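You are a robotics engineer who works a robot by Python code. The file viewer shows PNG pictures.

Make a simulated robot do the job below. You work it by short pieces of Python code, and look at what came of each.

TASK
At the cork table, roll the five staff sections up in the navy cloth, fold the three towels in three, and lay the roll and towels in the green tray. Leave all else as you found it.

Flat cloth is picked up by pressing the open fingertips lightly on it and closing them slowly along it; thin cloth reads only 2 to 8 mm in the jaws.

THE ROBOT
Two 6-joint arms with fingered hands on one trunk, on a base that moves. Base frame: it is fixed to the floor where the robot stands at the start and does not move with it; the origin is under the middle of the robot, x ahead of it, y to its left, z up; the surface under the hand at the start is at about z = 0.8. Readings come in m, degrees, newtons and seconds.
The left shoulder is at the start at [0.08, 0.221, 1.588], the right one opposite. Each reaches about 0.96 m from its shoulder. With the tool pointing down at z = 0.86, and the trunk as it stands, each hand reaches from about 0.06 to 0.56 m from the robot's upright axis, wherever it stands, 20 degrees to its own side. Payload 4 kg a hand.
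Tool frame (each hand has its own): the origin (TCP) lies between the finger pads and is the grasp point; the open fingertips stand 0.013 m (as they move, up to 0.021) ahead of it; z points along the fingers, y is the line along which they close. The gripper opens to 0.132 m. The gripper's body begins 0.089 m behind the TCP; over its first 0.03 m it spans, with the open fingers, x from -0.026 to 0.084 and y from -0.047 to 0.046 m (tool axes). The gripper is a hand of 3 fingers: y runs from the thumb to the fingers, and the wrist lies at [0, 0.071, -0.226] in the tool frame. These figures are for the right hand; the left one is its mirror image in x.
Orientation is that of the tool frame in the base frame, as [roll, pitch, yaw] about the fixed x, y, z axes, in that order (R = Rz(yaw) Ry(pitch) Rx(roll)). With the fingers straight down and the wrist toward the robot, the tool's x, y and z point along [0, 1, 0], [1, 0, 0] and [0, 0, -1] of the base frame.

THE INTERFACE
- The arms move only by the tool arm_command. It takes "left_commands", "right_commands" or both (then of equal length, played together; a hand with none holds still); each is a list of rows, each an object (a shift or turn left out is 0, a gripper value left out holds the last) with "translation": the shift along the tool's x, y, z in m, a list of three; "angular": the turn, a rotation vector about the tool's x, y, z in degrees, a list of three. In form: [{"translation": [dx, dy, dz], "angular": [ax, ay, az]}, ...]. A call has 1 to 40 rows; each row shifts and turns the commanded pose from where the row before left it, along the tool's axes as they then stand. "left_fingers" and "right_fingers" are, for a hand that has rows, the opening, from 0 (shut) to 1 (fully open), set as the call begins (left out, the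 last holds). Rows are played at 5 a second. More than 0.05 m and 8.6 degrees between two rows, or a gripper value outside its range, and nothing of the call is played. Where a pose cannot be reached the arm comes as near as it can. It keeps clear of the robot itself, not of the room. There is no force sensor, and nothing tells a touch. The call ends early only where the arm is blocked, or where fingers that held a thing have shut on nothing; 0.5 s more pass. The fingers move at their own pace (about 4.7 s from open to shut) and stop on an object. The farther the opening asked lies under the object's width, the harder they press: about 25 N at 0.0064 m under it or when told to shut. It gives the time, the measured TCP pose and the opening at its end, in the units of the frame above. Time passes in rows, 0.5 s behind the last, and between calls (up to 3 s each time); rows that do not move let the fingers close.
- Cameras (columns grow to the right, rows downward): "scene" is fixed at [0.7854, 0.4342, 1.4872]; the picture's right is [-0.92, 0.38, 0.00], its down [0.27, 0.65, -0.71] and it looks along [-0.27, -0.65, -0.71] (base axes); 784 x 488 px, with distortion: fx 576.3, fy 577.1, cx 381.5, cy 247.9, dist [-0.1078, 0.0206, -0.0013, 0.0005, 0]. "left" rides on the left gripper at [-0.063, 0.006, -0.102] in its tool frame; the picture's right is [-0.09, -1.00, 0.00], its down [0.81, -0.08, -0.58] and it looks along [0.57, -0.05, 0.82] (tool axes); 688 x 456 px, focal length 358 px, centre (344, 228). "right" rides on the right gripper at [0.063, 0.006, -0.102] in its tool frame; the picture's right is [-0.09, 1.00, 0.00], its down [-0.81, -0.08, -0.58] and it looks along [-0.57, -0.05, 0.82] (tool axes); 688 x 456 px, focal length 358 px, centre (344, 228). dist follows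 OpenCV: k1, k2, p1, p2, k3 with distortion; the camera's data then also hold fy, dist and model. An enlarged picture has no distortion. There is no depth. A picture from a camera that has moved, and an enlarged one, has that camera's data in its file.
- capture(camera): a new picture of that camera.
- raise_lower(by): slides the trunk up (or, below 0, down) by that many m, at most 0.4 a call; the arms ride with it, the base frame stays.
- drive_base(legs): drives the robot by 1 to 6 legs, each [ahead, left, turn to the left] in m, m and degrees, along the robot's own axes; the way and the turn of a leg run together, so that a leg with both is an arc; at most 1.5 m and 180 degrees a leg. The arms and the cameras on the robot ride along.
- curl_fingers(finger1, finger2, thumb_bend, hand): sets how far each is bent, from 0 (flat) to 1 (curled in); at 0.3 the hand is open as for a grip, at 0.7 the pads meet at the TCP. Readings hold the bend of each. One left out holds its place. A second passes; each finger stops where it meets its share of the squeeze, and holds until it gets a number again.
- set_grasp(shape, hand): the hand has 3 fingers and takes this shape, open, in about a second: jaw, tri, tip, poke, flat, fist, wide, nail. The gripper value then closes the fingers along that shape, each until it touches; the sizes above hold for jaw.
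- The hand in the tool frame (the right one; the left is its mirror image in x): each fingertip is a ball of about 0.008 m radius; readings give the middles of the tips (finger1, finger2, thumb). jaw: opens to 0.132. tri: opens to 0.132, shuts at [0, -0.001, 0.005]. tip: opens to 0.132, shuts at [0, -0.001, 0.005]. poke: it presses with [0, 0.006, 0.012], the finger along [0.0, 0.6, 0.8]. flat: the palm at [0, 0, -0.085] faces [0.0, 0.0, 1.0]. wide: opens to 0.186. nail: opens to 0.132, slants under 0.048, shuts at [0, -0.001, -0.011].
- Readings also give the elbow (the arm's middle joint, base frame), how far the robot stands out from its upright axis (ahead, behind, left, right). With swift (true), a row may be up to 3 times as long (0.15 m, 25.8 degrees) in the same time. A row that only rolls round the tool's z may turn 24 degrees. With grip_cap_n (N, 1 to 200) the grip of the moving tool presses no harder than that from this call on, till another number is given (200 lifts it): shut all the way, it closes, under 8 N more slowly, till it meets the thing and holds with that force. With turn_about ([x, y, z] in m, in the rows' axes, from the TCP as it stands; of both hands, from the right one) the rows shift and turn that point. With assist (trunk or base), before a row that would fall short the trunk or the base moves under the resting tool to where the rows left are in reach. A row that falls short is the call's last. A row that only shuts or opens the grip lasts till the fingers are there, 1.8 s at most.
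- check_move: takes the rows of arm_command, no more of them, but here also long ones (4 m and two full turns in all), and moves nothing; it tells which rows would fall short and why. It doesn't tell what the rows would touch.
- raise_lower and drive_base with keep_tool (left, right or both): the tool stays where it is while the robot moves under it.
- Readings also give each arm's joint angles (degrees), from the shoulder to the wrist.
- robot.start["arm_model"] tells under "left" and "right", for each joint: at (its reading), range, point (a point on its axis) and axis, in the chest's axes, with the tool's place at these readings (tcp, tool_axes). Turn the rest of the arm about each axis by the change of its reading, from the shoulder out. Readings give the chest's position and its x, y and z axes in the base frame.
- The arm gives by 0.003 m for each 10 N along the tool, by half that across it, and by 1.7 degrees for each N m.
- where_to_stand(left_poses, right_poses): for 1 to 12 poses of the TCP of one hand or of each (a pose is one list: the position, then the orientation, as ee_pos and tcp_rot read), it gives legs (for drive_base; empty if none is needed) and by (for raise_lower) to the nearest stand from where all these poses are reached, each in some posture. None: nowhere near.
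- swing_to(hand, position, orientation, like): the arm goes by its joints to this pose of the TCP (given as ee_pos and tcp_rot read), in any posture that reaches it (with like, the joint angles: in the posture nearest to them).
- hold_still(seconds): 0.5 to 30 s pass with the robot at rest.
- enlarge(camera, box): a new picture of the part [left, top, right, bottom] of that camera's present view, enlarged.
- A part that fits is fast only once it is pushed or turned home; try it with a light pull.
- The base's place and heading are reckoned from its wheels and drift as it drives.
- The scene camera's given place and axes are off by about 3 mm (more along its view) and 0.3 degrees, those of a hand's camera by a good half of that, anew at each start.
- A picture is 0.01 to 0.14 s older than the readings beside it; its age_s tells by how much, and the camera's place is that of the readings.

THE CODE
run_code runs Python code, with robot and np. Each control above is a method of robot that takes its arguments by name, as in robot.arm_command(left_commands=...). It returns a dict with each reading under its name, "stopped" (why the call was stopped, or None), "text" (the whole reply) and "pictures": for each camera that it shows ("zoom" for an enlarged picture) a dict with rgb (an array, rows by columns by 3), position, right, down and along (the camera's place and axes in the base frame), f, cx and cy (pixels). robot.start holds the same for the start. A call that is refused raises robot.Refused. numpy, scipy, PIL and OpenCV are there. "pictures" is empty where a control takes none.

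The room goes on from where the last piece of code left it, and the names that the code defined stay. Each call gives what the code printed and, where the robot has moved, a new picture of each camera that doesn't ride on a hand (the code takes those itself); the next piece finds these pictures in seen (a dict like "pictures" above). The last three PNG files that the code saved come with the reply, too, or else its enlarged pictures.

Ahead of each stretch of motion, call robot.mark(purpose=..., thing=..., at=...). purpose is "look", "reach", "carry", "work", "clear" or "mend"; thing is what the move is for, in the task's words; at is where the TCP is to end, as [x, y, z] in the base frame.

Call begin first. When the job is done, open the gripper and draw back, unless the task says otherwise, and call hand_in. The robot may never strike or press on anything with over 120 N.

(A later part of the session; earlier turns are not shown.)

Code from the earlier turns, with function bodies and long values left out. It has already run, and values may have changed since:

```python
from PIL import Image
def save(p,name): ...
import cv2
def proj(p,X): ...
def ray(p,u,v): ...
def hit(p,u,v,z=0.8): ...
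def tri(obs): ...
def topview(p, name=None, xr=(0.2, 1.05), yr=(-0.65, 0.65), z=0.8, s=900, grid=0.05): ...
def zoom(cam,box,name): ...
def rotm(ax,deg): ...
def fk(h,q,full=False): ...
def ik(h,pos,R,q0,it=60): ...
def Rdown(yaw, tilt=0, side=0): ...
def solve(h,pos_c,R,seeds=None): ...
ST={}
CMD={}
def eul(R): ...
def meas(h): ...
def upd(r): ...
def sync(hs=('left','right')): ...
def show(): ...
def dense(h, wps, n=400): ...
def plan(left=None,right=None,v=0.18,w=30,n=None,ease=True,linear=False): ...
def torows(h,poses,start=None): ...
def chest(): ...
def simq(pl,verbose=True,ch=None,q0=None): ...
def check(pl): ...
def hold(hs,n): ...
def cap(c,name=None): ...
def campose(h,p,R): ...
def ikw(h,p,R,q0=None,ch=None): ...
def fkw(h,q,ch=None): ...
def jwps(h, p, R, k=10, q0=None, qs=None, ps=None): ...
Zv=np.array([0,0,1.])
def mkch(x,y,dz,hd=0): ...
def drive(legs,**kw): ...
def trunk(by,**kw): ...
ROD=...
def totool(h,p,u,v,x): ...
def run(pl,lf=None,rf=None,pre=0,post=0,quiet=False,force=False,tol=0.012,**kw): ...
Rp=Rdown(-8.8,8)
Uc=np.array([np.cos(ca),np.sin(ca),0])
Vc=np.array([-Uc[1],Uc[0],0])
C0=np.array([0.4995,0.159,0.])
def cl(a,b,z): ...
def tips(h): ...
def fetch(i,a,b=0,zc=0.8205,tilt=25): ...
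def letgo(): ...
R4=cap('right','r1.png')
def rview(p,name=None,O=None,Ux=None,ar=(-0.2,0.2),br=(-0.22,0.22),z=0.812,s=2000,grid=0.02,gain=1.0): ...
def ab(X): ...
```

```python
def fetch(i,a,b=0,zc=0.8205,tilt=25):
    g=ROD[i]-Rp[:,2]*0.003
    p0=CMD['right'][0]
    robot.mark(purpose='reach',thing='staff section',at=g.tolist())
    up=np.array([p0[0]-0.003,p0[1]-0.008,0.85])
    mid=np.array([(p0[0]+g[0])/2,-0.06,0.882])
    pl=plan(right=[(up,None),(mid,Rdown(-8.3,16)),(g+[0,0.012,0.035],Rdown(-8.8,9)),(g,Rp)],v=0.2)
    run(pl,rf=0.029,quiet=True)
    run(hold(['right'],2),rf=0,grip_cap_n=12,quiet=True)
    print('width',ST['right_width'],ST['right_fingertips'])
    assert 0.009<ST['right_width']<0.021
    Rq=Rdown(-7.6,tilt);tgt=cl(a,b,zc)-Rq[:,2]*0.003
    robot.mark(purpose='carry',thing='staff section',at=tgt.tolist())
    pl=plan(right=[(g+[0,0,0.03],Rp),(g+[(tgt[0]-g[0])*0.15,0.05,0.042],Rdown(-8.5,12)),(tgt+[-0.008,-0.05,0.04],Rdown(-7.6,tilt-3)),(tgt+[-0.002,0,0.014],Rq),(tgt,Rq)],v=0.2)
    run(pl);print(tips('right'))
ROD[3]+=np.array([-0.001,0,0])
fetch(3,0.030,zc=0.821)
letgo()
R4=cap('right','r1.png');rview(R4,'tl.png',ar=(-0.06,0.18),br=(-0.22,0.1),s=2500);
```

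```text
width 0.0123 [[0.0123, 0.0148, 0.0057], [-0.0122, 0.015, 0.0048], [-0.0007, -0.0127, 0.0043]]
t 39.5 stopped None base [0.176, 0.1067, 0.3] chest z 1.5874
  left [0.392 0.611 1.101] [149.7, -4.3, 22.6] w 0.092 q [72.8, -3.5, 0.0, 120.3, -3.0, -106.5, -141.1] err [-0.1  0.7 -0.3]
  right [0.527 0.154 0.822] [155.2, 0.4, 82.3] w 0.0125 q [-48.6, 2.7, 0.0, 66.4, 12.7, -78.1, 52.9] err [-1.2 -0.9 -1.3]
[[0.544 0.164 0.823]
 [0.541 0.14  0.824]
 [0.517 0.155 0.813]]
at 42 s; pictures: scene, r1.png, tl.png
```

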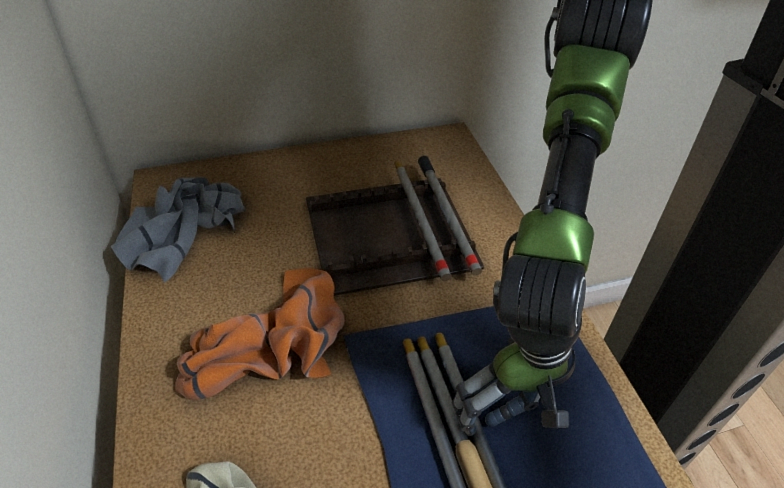

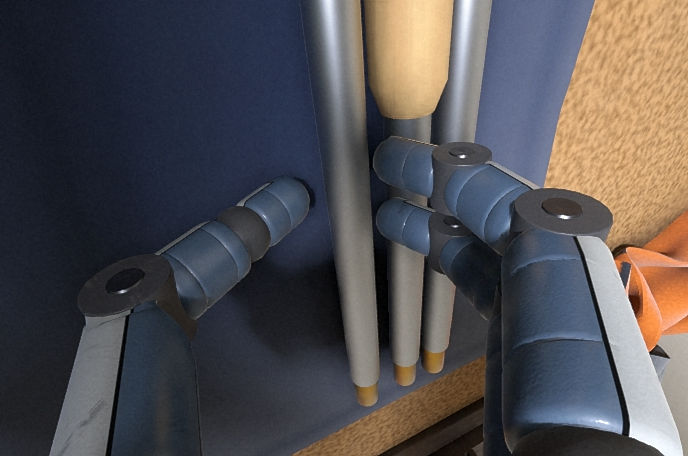

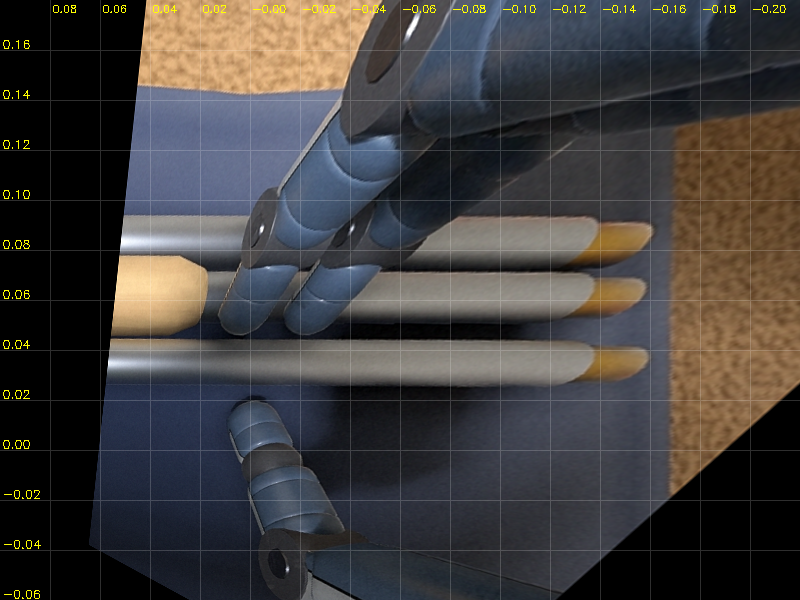

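```python
ROD[1]=np.array([0.390,-0.222,0.838]);ROD[2]+=np.array([-0.001,0,0])
fetch(1,0.011,b=-0.005,zc=0.821)
letgo()
R4=cap('right','r1.png');rview(R4,'tl.png',ar=(-0.08,0.16),br=(-0.22,0.1),s=2500);
```

```text
right n 14 maxerr 0.0002@13 qmin [ -48.  -27.    0.   71.  -13. -104.  -24.] qmax [ 34.   1.   0. 103.  14. -81.  53.] maxstep 13.0 end elbow/wrist [[0.17, -0.05, 1.22], [0.43, -0.23, 1.07]]
Traceback (most recent call last):
  File "code22", line 2, in <module>
    fetch(1,0.011,b=-0.005,zc=0.821)
    ~~~~~^^^^^^^^^^^^^^^^^^^^^^^^^^^
  File "code21", line 8, in fetch
    run(pl,rf=0.029,quiet=True)
    ~~~^^^^^^^^^^^^^^^^^^^^^^^^
  File "code14", line 13, in run
    simq(pl);raise RuntimeError(t[:700])
             ^^^^^^^^^^^^^^^^^^^^^^^^^^^
RuntimeError: right hand would fall short: row 11, 12, 13 (row 11: the arm would meet the robot's body; short by 0.022 m and 1.0 degrees; another posture of the arm reaches the last pose; with assist the robot looks for a place from which the rows are in reach)
right fingertips at the last pose, as now bent (base frame): [[0.411, -0.214, 0.838], [0.407, -0.238, 0.838], [0.37, -0.22, 0.834]]
at 42 s; pictures: scene
```

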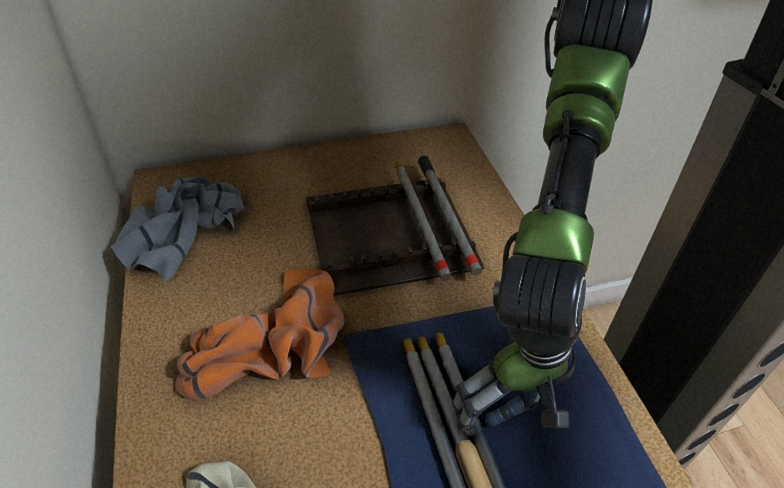

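```python
def ok(pl,start=None):
    n=len(next(iter(pl.values())));step=max(1,int(np.ceil(n/40)))
    a={h+'_commands':torows(h,(p[step-1::step]+([p[-1]] if n%step else []))[:40]) for h,p in pl.items()}
    t=robot.check_move(**a)['text']
    return 'OK' if 'every row is in reach' in t else ' | '.join(l[:260] for l in t.split('\n') if 'short' in l)
def fetchplans(i,a,b=0,zc=0.8205,tilt=25,pt=8):
    Rp=Rdown(-8.8,pt);g=ROD[i]-Rp[:,2]*0.003;p0=CMD['right'][0]
    up=np.array([p0[0]-0.003,p0[1]-0.008,0.85]);mid=np.array([(p0[0]*2+g[0])/3,-0.06,0.878])
    pl=plan(right=[(up,None),(mid,Rdown(-8.3,11)),(g+[0.003,0.012,0.028],Rdown(-8.8,pt+1)),(g,Rp)],v=0.2)
    Rq=Rdown(-7.6,tilt);tgt=cl(a,b,zc)-Rq[:,2]*0.003
    sv=CMD['right'];CMD['right']=(g,Rp)
    pl2=plan(right=[(g+[0,0,0.025],Rp),(g+[(tgt[0]-g[0])*0.3,0.05,0.036],Rdown(-8.5,pt+4)),(tgt+[-0.008,-0.05,0.04],Rdown(-7.6,tilt-5)),(tgt+[-0.002,0,0.014],Rq),(tgt,Rq)],v=0.2)
    CMD['right']=sv
    return pl,pl2,g,tgt
for pt in(4,2,0,-2):
    pl,pl2,g,tgt=fetchplans(1,0.011,-0.005,0.821,pt=pt)
    print(pt,ok({'right':pl['right']+pl2['right']}));simq(pl)
```

```text
4 OK
right n 14 maxerr 0.0001@9 qmin [ -48.  -23.    0.   71.  -14. -109.  -23.] qmax [ 33.   1.   0.  98.  15. -81.  53.] maxstep 10.0 end elbow/wrist [[0.18, -0.06, 1.22], [0.44, -0.23, 1.07]]
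2 OK
right n 14 maxerr 0.0001@9 qmin [ -48.  -22.    0.   71.  -14. -110.  -22.] qmax [ 32.   1.   0.  98.  15. -81.  53.] maxstep 10.0 end elbow/wrist [[0.19, -0.07, 1.22], [0.45, -0.23, 1.07]]
0 OK
right n 14 maxerr 0.0001@9 qmin [ -48.  -21.    0.   71.  -15. -112.  -22.] qmax [ 31.   1.   0.  97.  15. -81.  53.] maxstep 10.0 end elbow/wrist [[0.19, -0.07, 1.22], [0.46, -0.23, 1.07]]
-2 OK
right n 14 maxerr 0.0001@9 qmin [ -48.  -20.    0.   71.  -15. -113.  -21.] qmax [ 30.   1.   0.  96.  15. -81.  53.] maxstep 10.0 end elbow/wrist [[0.2, -0.08, 1.22], [0.47, -0.23, 1.06]]
at 42 s; pictures: scene
```

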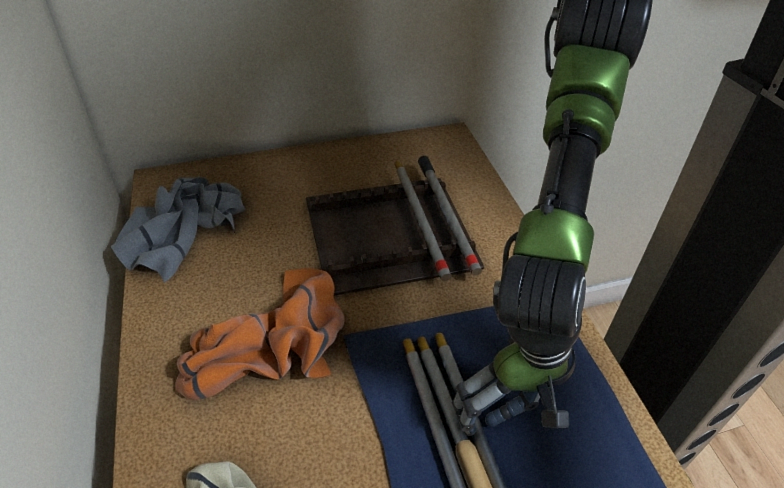

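```python
def fetch2(i,a,b=0,zc=0.821,tilt=25,pt=2):
    pl,pl2,g,tgt=fetchplans(i,a,b,zc,tilt,pt)
    assert ok({'right':pl['right']+pl2['right']})=='OK'
    robot.mark(purpose='reach',thing='staff section',at=g.tolist())
    run(pl,rf=0.029,quiet=True)
    run(hold(['right'],2),rf=0,grip_cap_n=12,quiet=True)
    print('width',ST['right_width'],ST['right_fingertips'])
    assert 0.009<ST['right_width']<0.021
    robot.mark(purpose='carry',thing='staff section',at=tgt.tolist())
    run(pl2);print(tips('right'))
fetch2(1,0.011,b=-0.005,pt=2)
letgo()
R4=cap('right','r1.png');rview(R4,'tl.png',ar=(-0.08,0.16),br=(-0.22,0.1),s=2500);
```

```text
width 0.0144 [[0.0126, 0.0136, 0.0053], [-0.0124, 0.0138, 0.0049], [0.0, -0.0141, 0.0026]]
t 50.3 stopped None base [0.176, 0.1067, 0.3] chest z 1.5874
  left [0.392 0.611 1.101] [149.7, -4.3, 22.7] w 0.092 q [72.8, -3.5, 0.0, 120.3, -3.0, -106.5, -141.1] err [ 0.   0.8 -0.4]
  right [0.508 0.151 0.823] [154.8, 0.1, 82.4] w 0.0144 q [-50.8, 0.0, 0.0, 69.5, 12.8, -77.8, 55.0] err [-0.9 -1.3 -0.8]
[[0.524 0.162 0.824]
 [0.52  0.137 0.824]
 [0.495 0.153 0.814]]
at 52 s; pictures: scene, r1.png, tl.png
```

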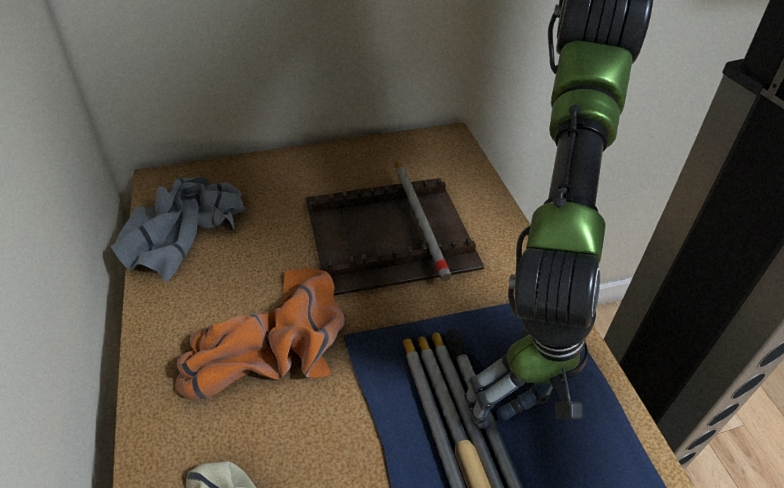

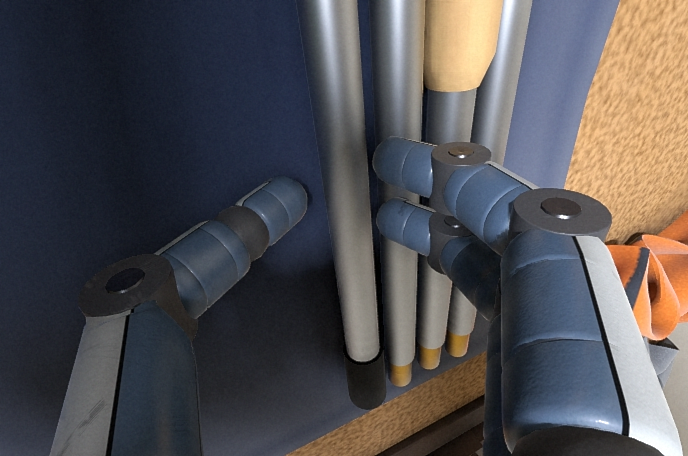

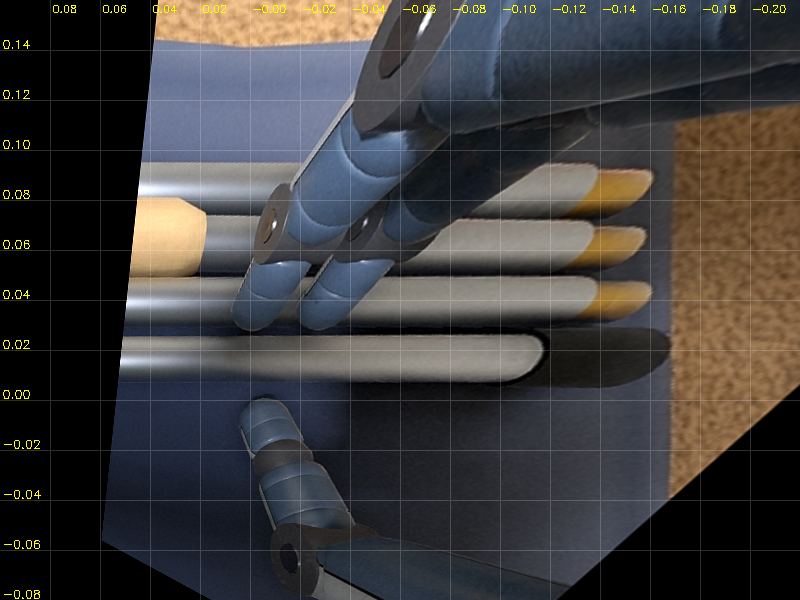

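```python
fetch2(2,-0.008,b=0.0,pt=5)
letgo()
R4=cap('right','r1.png');rview(R4,'tl.png',ar=(-0.1,0.16),br=(-0.22,0.1),s=2500);
```

```text
width 0.0143 [[0.0116, 0.0143, 0.0046], [-0.0117, 0.0141, 0.0051], [-0.0001, -0.0142, 0.0025]]
t 60.6 stopped None base [0.176, 0.1067, 0.3] chest z 1.5874
  left [0.392 0.611 1.101] [149.7, -4.3, 22.7] w 0.092 q [72.8, -3.5, 0.0, 120.2, -3.0, -106.5, -141.1] err [-0.1  0.7 -0.4]
  right [0.49  0.159 0.822] [155.0, 0.3, 82.4] w 0.0143 q [-53.8, -0.5, 0.0, 70.0, 13.4, -77.3, 57.8] err [-0.3 -1.2 -1.6]
[[0.505 0.169 0.823]
 [0.503 0.145 0.823]
 [0.478 0.16  0.814]]
at 62 s; pictures: scene, r1.png, tl.png
```

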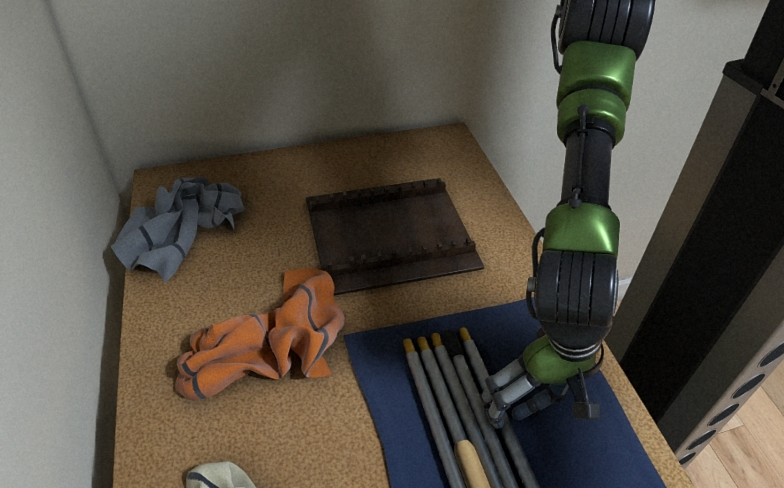

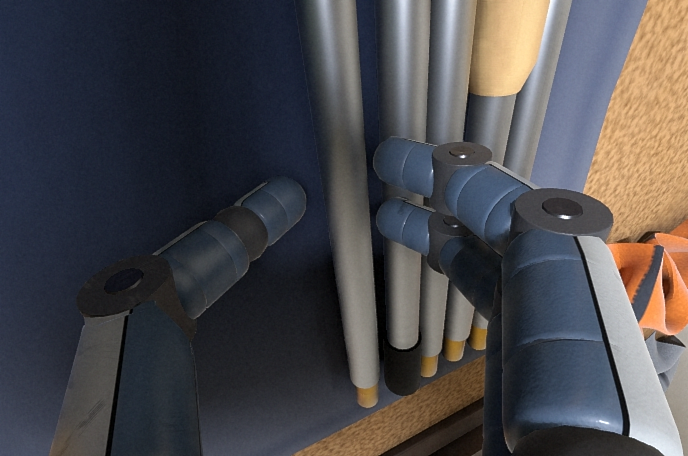

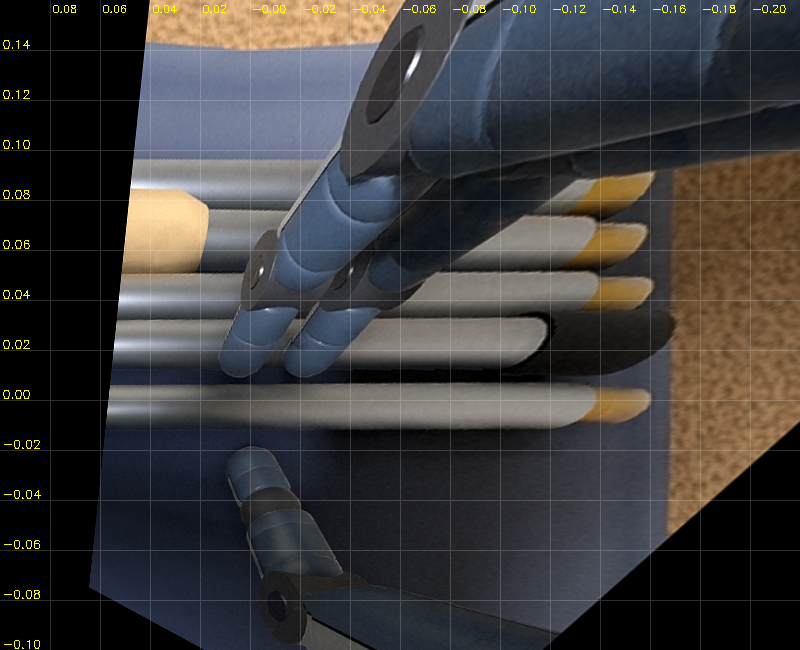

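```python
R0=Rdown(-7.6,0)
pL=cl(0.04,0.105,0.85);pR=cl(0.04,-0.105,0.85)
R3_=Rdown(-7.6,3)
qL,e=ikw('left',pL,R3_,[-10,10,0,70,0,-100,10]);print(qL,e)
wl=jwps('left',pL+[0,0.0,0.03],Rdown(-7.6,8),7,q0=qL)+[(pL,R3_)]
p0=CMD['right'][0]
wr=[(p0+[-0.002,-0.003,0.03],None),(cl(0.025,-0.06,0.87),Rdown(-7.6,12)),(pR,R3_)]
pl=plan(left=wl,right=wr,v=0.2,w=35)
simq(pl);print(ok(pl));print(np.array([p for p,R in pl['left']]).round(2)[::2])
```

```text
[ -12.996    1.938    0.      71.181    3.218 -110.126    5.308] 1.1098923169972274e-06
left n 18 maxerr 0.0000@14 qmin [ -13.   -4.    0.   71.   -3. -112. -138.] qmax [  71.    2.    0.  120.    3. -107.    5.] maxstep 11.0 end elbow/wrist [[0.3, 0.32, 1.21], [0.61, 0.25, 1.08]]
right n 18 maxerr 0.0002@1 qmin [ -53.   -3.    0.   72.   13. -105.   32.] qmax [-25.   1.   0.  81.  20. -79.  59.] maxstep 3.0 end elbow/wrist [[0.3, -0.09, 1.21], [0.58, 0.04, 1.08]]
OK
[[0.4  0.61 1.1 ]
 [0.46 0.58 1.08]
 [0.52 0.55 1.06]
 [0.56 0.5  1.04]
 [0.6  0.44 1.01]
 [0.61 0.38 0.97]
 [0.61 0.32 0.93]
 [0.57 0.27 0.9 ]
 [0.55 0.26 0.86]]
at 62 s; pictures: scene
```

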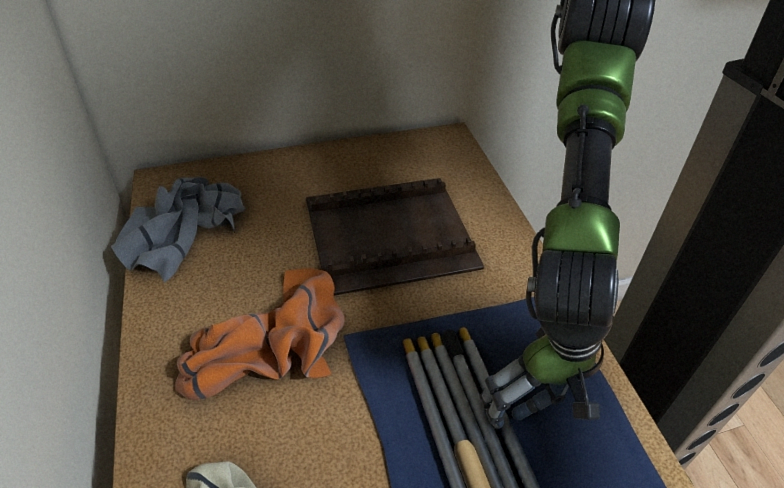

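```python
run(plan(right=[(p0+[-0.002,-0.003,0.025],None)],n=2,ease=False),quiet=True)
wr=[(cl(0.025,-0.06,0.875),Rdown(-7.6,12)),(pR,R3_)]
pl=plan(left=wl,right=wr,v=0.2,w=35)
robot.mark(purpose='reach',thing='staff sections',at=pL.tolist())
run(pl,lf=0.125,rf=0.125)
L3=cap('left','l1.png');R4=cap('right','r1.png')
print(ST['left_fingertips'],ST['right_fingertips'])
a=rview(L3,ar=(-0.1,0.2),br=(-0.0,0.24),s=2000);b=rview(R4,ar=(-0.1,0.2),br=(-0.24,0.0),s=2000)
Image.fromarray(np.hstack([a,b])).save('tl.png')
```

```text
t 68.1 stopped None base [0.176, 0.1067, 0.3] chest z 1.5874
  left [0.555 0.258 0.85 ] [176.9, 0.0, 82.4] w 0.1246 q [-12.7, 1.3, 0.0, 72.3, 3.1, -110.3, 5.0] err [1.7 0.4 0.4]
  right [0.525 0.048 0.848] [176.9, 0.2, 82.5] w 0.1241 q [-25.3, 0.7, 0.0, 72.5, 19.6, -104.5, 32.7] err [ 0.1 -1.3 -1.9]
[[-0.0123, 0.0702, 0.005], [0.0126, 0.0702, 0.0049], [0.0, -0.0723, 0.0036]] [[0.0119, 0.0705, 0.0047], [-0.0125, 0.07, 0.0051], [-0.0003, -0.0725, 0.0036]]
at 68 s; pictures: scene, l1.png, r1.png, tl.png
```

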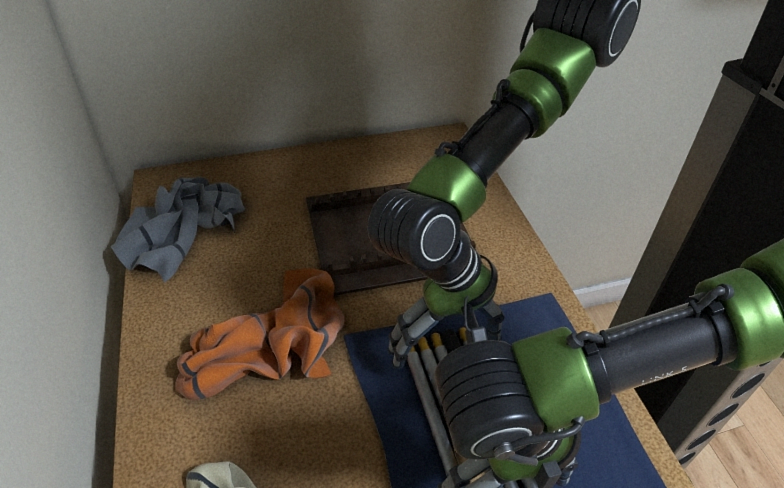

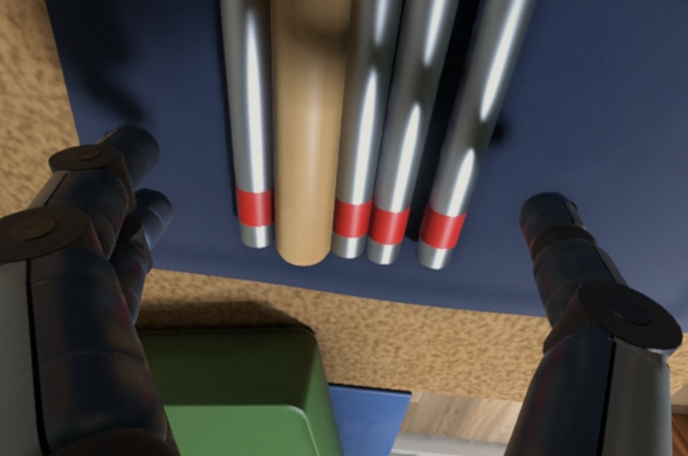

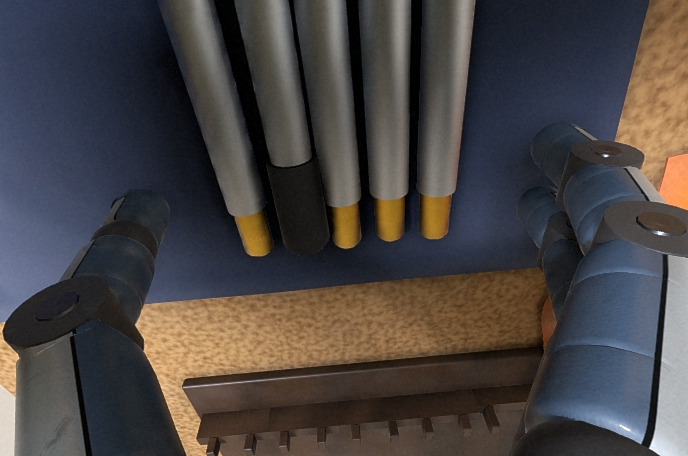

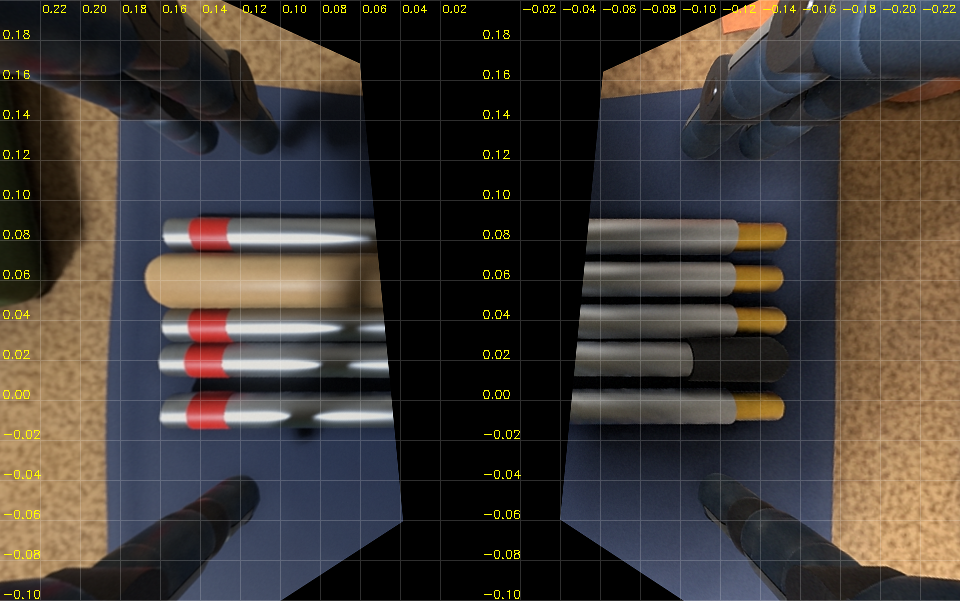

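```python
pL=cl(0.038,0.105,0.8185);pR=cl(0.038,-0.10,0.8195)
Rg=Rdown(-7.6,0.5)
robot.mark(purpose='work',thing='staff sections',at=pL.tolist())
run(plan(left=[(pL,Rg)],right=[(pR,Rg)],n=4),lf=0.118,rf=0.118,quiet=True)
print(tips('left'),tips('right'))
run(hold(['left','right'],7),lf=0.072,rf=0.072,grip_cap_n=15)
def both(name='lr.png'):
    global LC,RC
    LC=cap('left');RC=cap('right')
    Image.fromarray(np.hstack([np.rot90(LC['rgb'],-1),np.rot90(RC['rgb'],1)])).save(name)
both();print(tips('left'),tips('right'))
```

```text
[[0.618 0.236 0.816]
 [0.62  0.261 0.815]
 [0.485 0.267 0.814]] [[0.592 0.056 0.813]
 [0.589 0.033 0.813]
 [0.457 0.062 0.814]]
t 76.8 stopped None base [0.176, 0.1067, 0.3] chest z 1.5874
  left [0.552 0.258 0.819] [179.3, 0.0, 82.4] w 0.0885 q [-12.6, 5.2, 0.0, 61.3, 3.1, -105.5, 4.5] err [1.4 0.1 0.3]
  right [0.523 0.054 0.818] [179.3, 0.4, 82.5] w 0.0813 q [-25.4, 4.8, 0.0, 61.5, 20.4, -100.2, 30.8] err [-0.6 -1.1 -1.6]
[[0.604 0.239 0.815]
 [0.609 0.263 0.815]
 [0.501 0.265 0.814]] [[0.575 0.059 0.813]
 [0.57  0.035 0.814]
 [0.475 0.06  0.813]]
at 77 s; pictures: scene, lr.png
```

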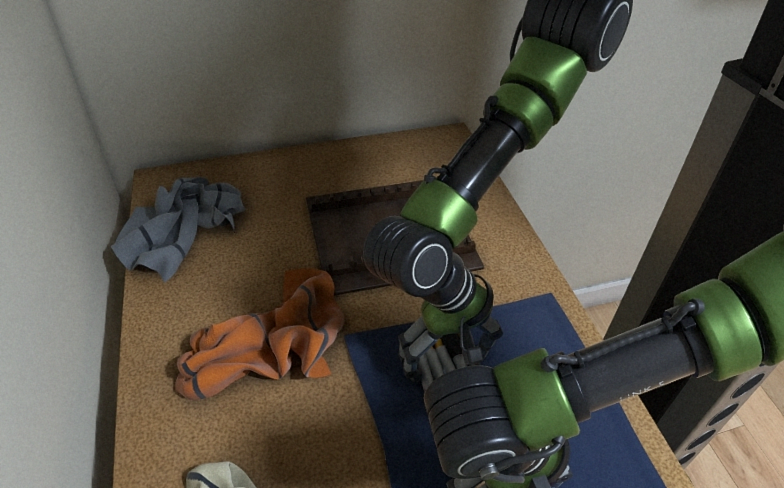

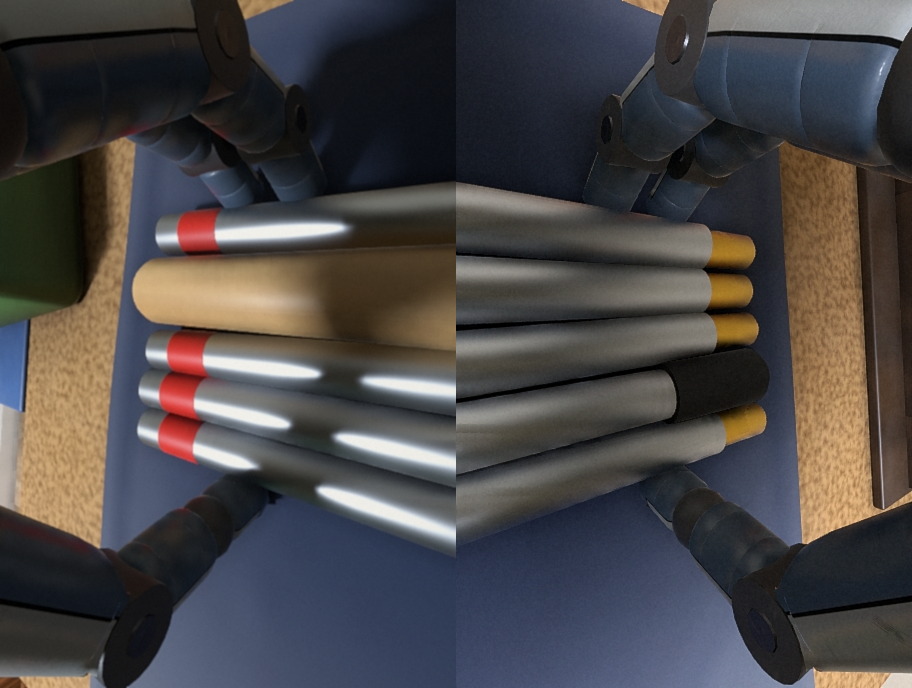

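```python
pl=plan(left=[(pL+[0,0,0.013],Rg)],right=[(pR+[0,0,0.013],Rg)],n=6)
run(pl,lf=0.056,rf=0.056,grip_cap_n=9,post=3)
both();print(tips('left'),tips('right'))
```

```text
STOPPED stopped in row 9 (right hand): the held thing left the tool; the commanded pose is now the measured one
time_s: 86.5
left_ee_pos: [0.5523, 0.2577, 0.8346]
left_tcp_rot: [179.4, 0.1, 82.5]
left_width: 0.0595
left_shape: jaw
left_bend: [0.51, 0.51, 0.53]
left_fingertips: [[-0.0113, 0.0385, 0.0056], [0.0127, 0.0389, 0.0054], [0.0005, -0.0373, 0.0041]]
left_joint angles: [-12.6, 3.9, 0.0, 65.8, 3.3, -108.9, 4.8]
left_elbow: [0.318, 0.315, 1.216]
right_ee_pos: [0.5234, 0.0548, 0.8315]
right_tcp_rot: [179.3, 0.3, 82.5]
right_width: 0.06
right_shape: jaw
right_bend: [0.52, 0.52, 0.51]
right_fingertips: [[0.0126, 0.0371, 0.0059], [-0.0126, 0.0374, 0.0049], [0.0003, -0.0407, 0.0045]]
right_joint angles: 
t 86.5 stopped stopped in row 9 (right hand): the held thing left the tool; the commanded pose is now the measured one base [0.176, 0.1067, 0.3] chest z 1.5873
  left [0.552 0.258 0.835] [179.4, 0.1, 82.5] w 0.0595 q [-12.6, 3.9, 0.0, 65.8, 3.3, -108.9, 4.8] err [0. 0. 0.]
  right [0.523 0.055 0.832] [179.3, 0.3, 82.5] w 0.06 q [-25.5, 3.7, 0.0, 65.5, 20.7, -102.8, 31.9] err [0. 0. 0.]
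[[0.589 0.241 0.829]
 [0.593 0.265 0.83 ]
 [0.515 0.263 0.83 ]] [[0.562 0.062 0.826]
 [0.559 0.037 0.827]
 [0.483 0.06  0.827]]
at 87 s; pictures: scene, lr.png
```

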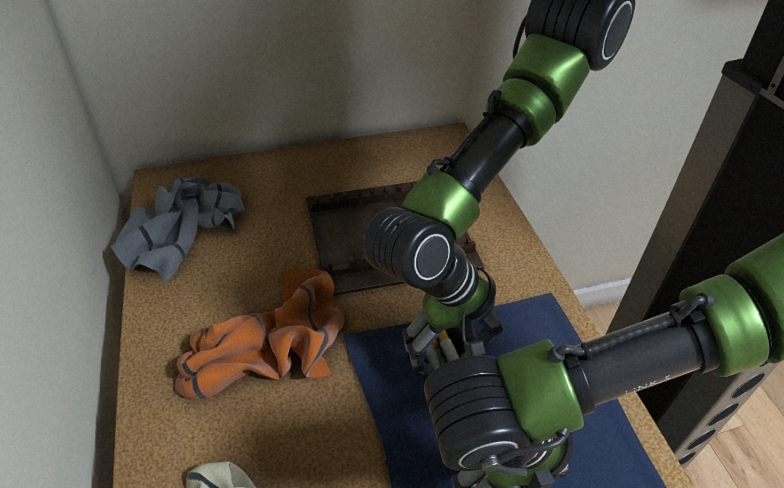

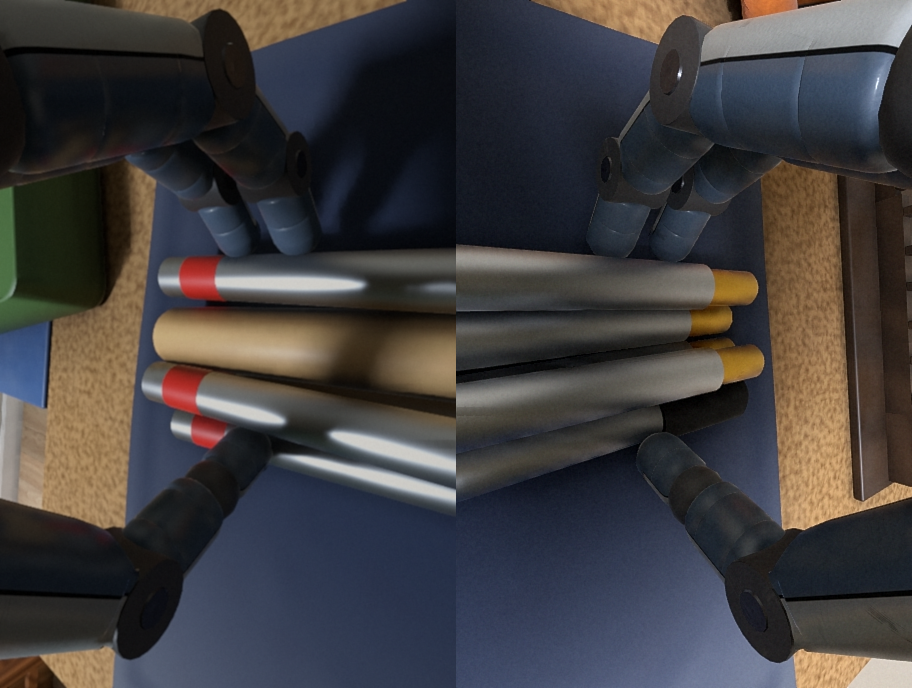

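```python
def rodsec(p,e1,e2,r=0.008):
    ds=[]
    for e in(e1,e2):
        d=ray(p,*e);v=np.array([d@Uc,d[2]]);ds.append(np.arctan2(v[0],-v[1]))
    h=abs(ds[0]-ds[1])/2;m=np.mean(ds);D=r/np.sin(h);o=ab(p['position'])
    return np.array([o[0]+D*np.sin(m),o[2]-D*np.cos(m)]).round(4)
def unL(x,y): return (y,455-x)      # pixel in the side-by-side picture -> left camera pixel
def unR(x,y): return (687-y,x-456)
print('L far top',rodsec(LC,unL(200,256),unL(200,301)),'H',rodsec(LC,unL(200,309),unL(200,369),0.012),'near top',rodsec(LC,unL(185,366),unL(185,414)))
print('R far top',rodsec(RC,unR(700,265),unR(700,311)),'near top',rodsec(RC,unR(700,348),unR(700,395)))
print([ab(t) for t in tips('left')],[ab(t) for t in tips('right')])
zoom('left',[200,170,480,355],'z1.png');zoom('right',[210,150,490,335],'z2.png');
```

```text
L far top [0.061 0.837] H [0.039 0.825] near top [0.022 0.844]
R far top [0.055 0.834] near top [0.026 0.835]
[array([0.078, 0.094, 0.829]), array([0.078, 0.118, 0.83 ]), array([0.002, 0.105, 0.83 ])] [array([ 0.075, -0.087,  0.826]), array([ 0.075, -0.113,  0.827]), array([-0.003, -0.1  ,  0.827])]
at 88 s; pictures: z1.png, z2.png
```

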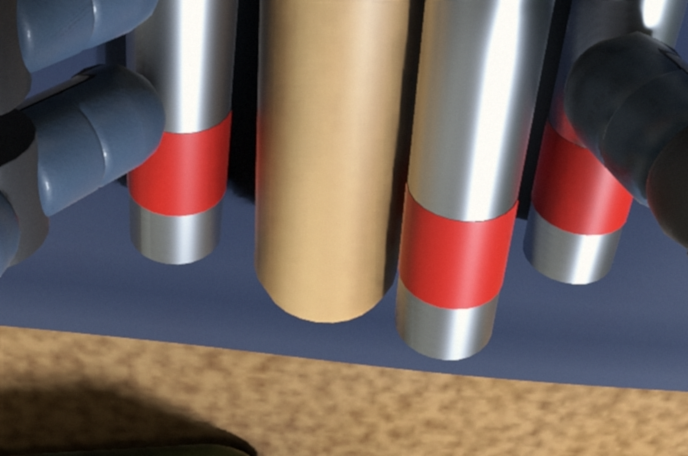

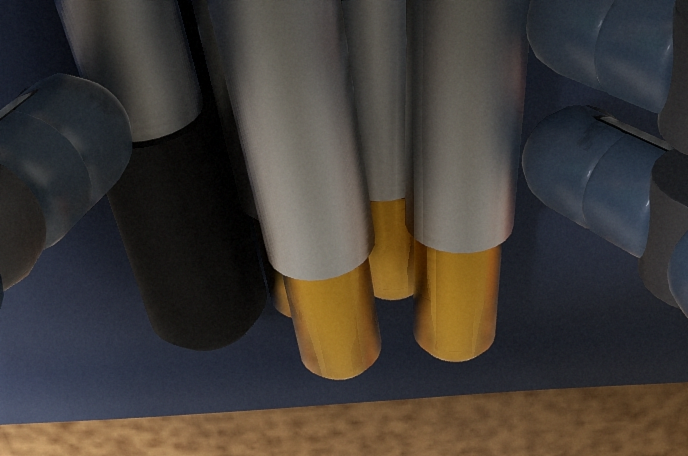

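```python
ZL=zoom('left',[200,170,480,355],'z1.png');ZR=zoom('right',[210,150,490,335],'z2.png')
print('L far',rodsec(ZL,(130,215),(223,215)),'H',rodsec(ZL,(256,230),(397,230),0.012),'top',rodsec(ZL,(399,270),(505,270)),'near',rodsec(ZL,(526,225),(626,225)))
print('R far',rodsec(ZR,(412,210),(514,210)),'top',rodsec(ZR,(262,230),(375,230)),'foot',rodsec(ZR,(137,280),(267,280),0.012))
both()
r=robot.hold_still(seconds=0.5);upd(r);show()
```

```text
L far [0.067 0.818] H [0.041 0.822] top [0.021 0.836] near [-0.003  0.82 ]
R far [0.056 0.822] top [0.034 0.835] foot [0.009 0.805]
t 88.2 stopped None base [0.176, 0.1067, 0.3] chest z 1.5874
  left [0.552 0.257 0.835] [179.4, 0.1, 82.4] w 0.0564 q [-12.7, 3.9, 0.0, 65.7, 3.3, -108.9, 4.9] err [-0.3 -0.4 -0.1]
  right [0.523 0.055 0.833] [179.4, 0.3, 82.5] w 0.0559 q [-25.6, 3.7, 0.0, 65.6, 20.7, -103.0, 32.0] err [-0.3  0.5  1. ]
at 88 s; pictures: scene, z1.png, z2.png, lr.png
```

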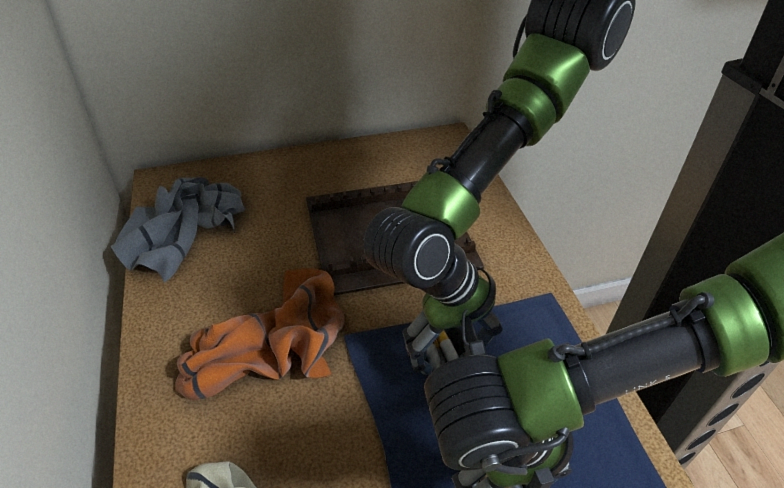

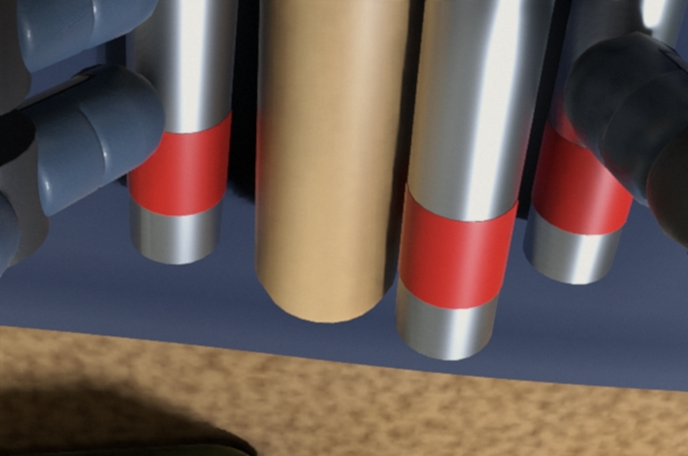

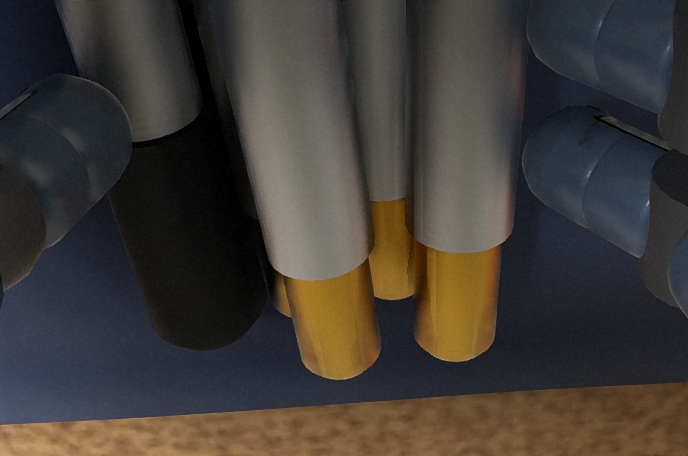

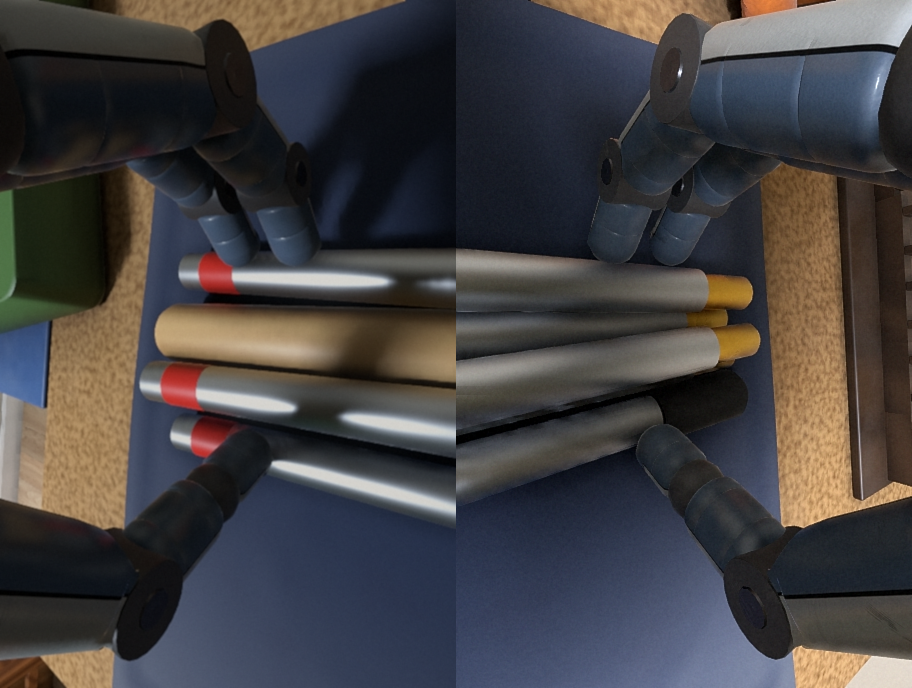

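```python
def tippose(T,F,b,yaw=-7.6):
    # thumb tip centre T=(a,z), finger tip centres F=(a,z) -> pose, opening
    T=np.array(T);F=np.array(F);d=F-T;t=np.degrees(np.arctan2(d[1],d[0]));R=Rdown(yaw,t)
    m=(T+F)/2;return (cl(m[0],b,m[1])-R[:,2]*0.0045,R),np.linalg.norm(d)-0.016
robot.mark(purpose='work',thing='staff sections',at=cl(0.032,0.105,0.819).tolist())
pl_,oL=tippose((-0.025,0.814),(0.089,0.814),0.105);pr_,oR=tippose((-0.021,0.815),(0.081,0.819),-0.10)
print(oL,oR)
pl=plan(left=[(pl_[0]+[0,0,0.015],pl_[1]),pl_],right=[(pr_[0]+[0,0,0.013],pr_[1]),pr_],n=5)
run(pl,lf=oL,rf=oR,pre=4,quiet=True)
run(hold(['left','right'],4),lf=0.066,rf=0.062,grip_cap_n=9)
both();print([ab(t) for t in tips('left')],[ab(t) for t in tips('right')])
```

```text
0.09799999999999999 0.08607840124139877
t 93.2 stopped None base [0.176, 0.1067, 0.3] chest z 1.5874
  left [0.545 0.259 0.818] [179.8, -0.1, 82.4] w 0.05 q [-12.8, 4.5, 0.0, 62.0, 3.3, -106.0, 4.8] err [-0.  -0.2 -0.3]
  right [0.516 0.056 0.822] [177.8, 0.0, 82.5] w 0.0623 q [-26.6, 2.3, 0.0, 65.7, 20.5, -99.9, 32.0] err [-0.  -0.1  0.7]
[array([0.065, 0.093, 0.813]), array([0.065, 0.117, 0.813]), array([-0.001,  0.106,  0.814])] [array([ 0.069, -0.087,  0.818]), array([ 0.069, -0.112,  0.819]), array([-0.01 , -0.1  ,  0.816])]
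at 93 s; pictures: scene, lr.png
```

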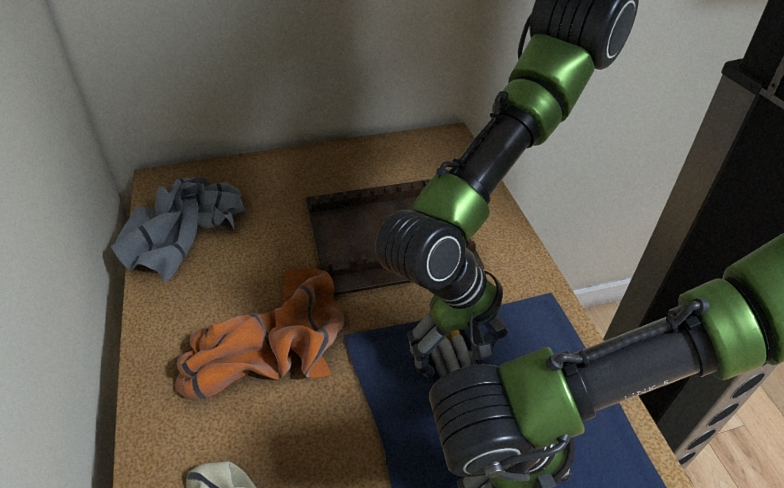

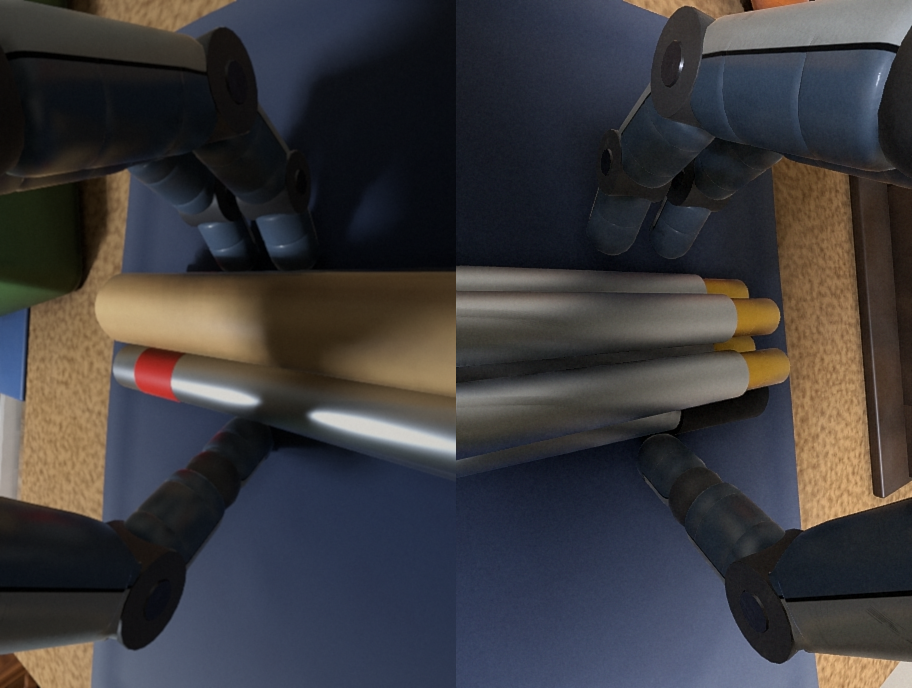

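```python
ZL=zoom('left',[200,200,480,385],'z1.png');ZR=zoom('right',[210,170,490,355],'z2.png')
both()
r=robot.enlarge(camera='left',box=[0,0,688,456]);print(r['text'])
```

```text
1.00 times; it has an f, cx and cy of its own
at 94 s; pictures: z1.png, z2.png, lr.png
```

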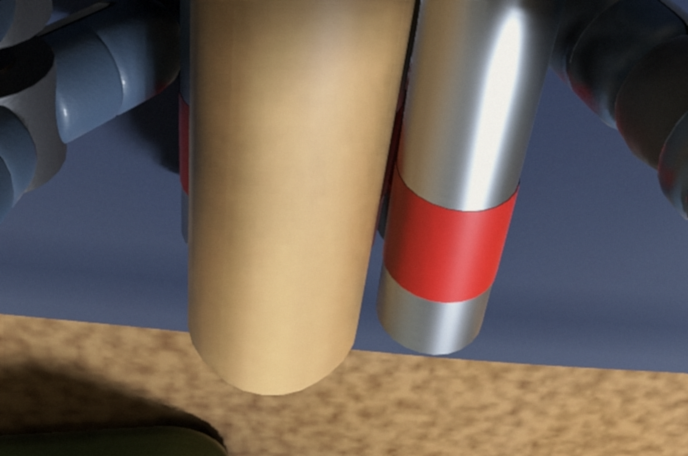

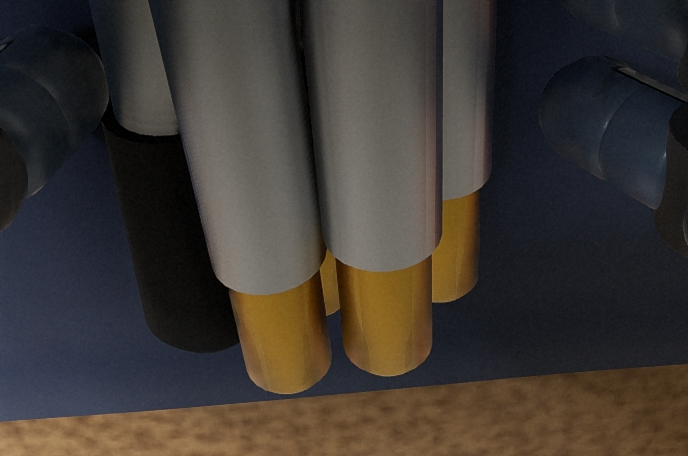

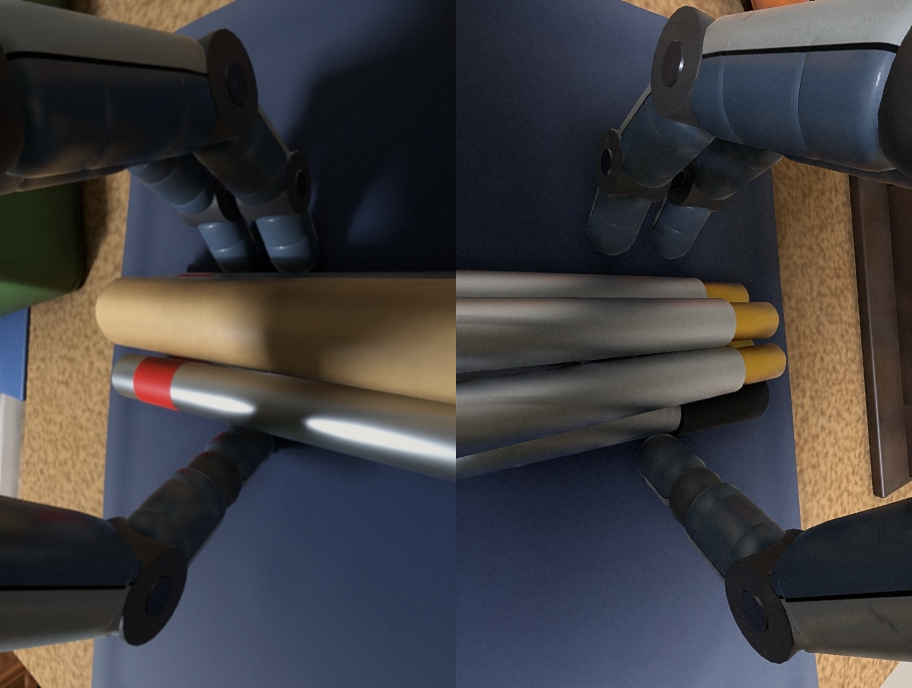

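```python
print('H',rodsec(ZL,(189,300),(360,300),0.012),'top',rodsec(ZL,(381,270),(497,270)))
print('R H',rodsec(ZR,(322,220),(442,220)),'top',rodsec(ZR,(205,240),(326,240)))
robot.mark(purpose='clear',thing='staff sections',at=CMD['left'][0].tolist())
run(hold(['left','right'],3),lf=0.075,rf=0.075)
both();print([ab(t) for t in tips('left')],[ab(t) for t in tips('right')])
```

```text
H [0.04  0.837] top [0.017 0.834]
R H [0.035 0.834] top [0.019 0.834]
t 95.6 stopped None base [0.176, 0.1067, 0.3] chest z 1.5874
  left [0.545 0.259 0.818] [179.8, -0.1, 82.4] w 0.0752 q [-12.8, 4.5, 0.0, 62.0, 3.3, -106.0, 4.8] err [-0.2 -0.2 -0.2]
  right [0.516 0.056 0.822] [177.8, -0.1, 82.5] w 0.075 q [-26.6, 2.3, 0.0, 65.7, 20.5, -99.9, 32.0] err [-0.  -0.1  0.7]
[array([0.077, 0.093, 0.812]), array([0.076, 0.117, 0.813]), array([-0.015,  0.105,  0.813])] [array([ 0.075, -0.088,  0.819]), array([ 0.074, -0.112,  0.82 ]), array([-0.015, -0.1  ,  0.816])]
at 96 s; pictures: scene, lr.png
```

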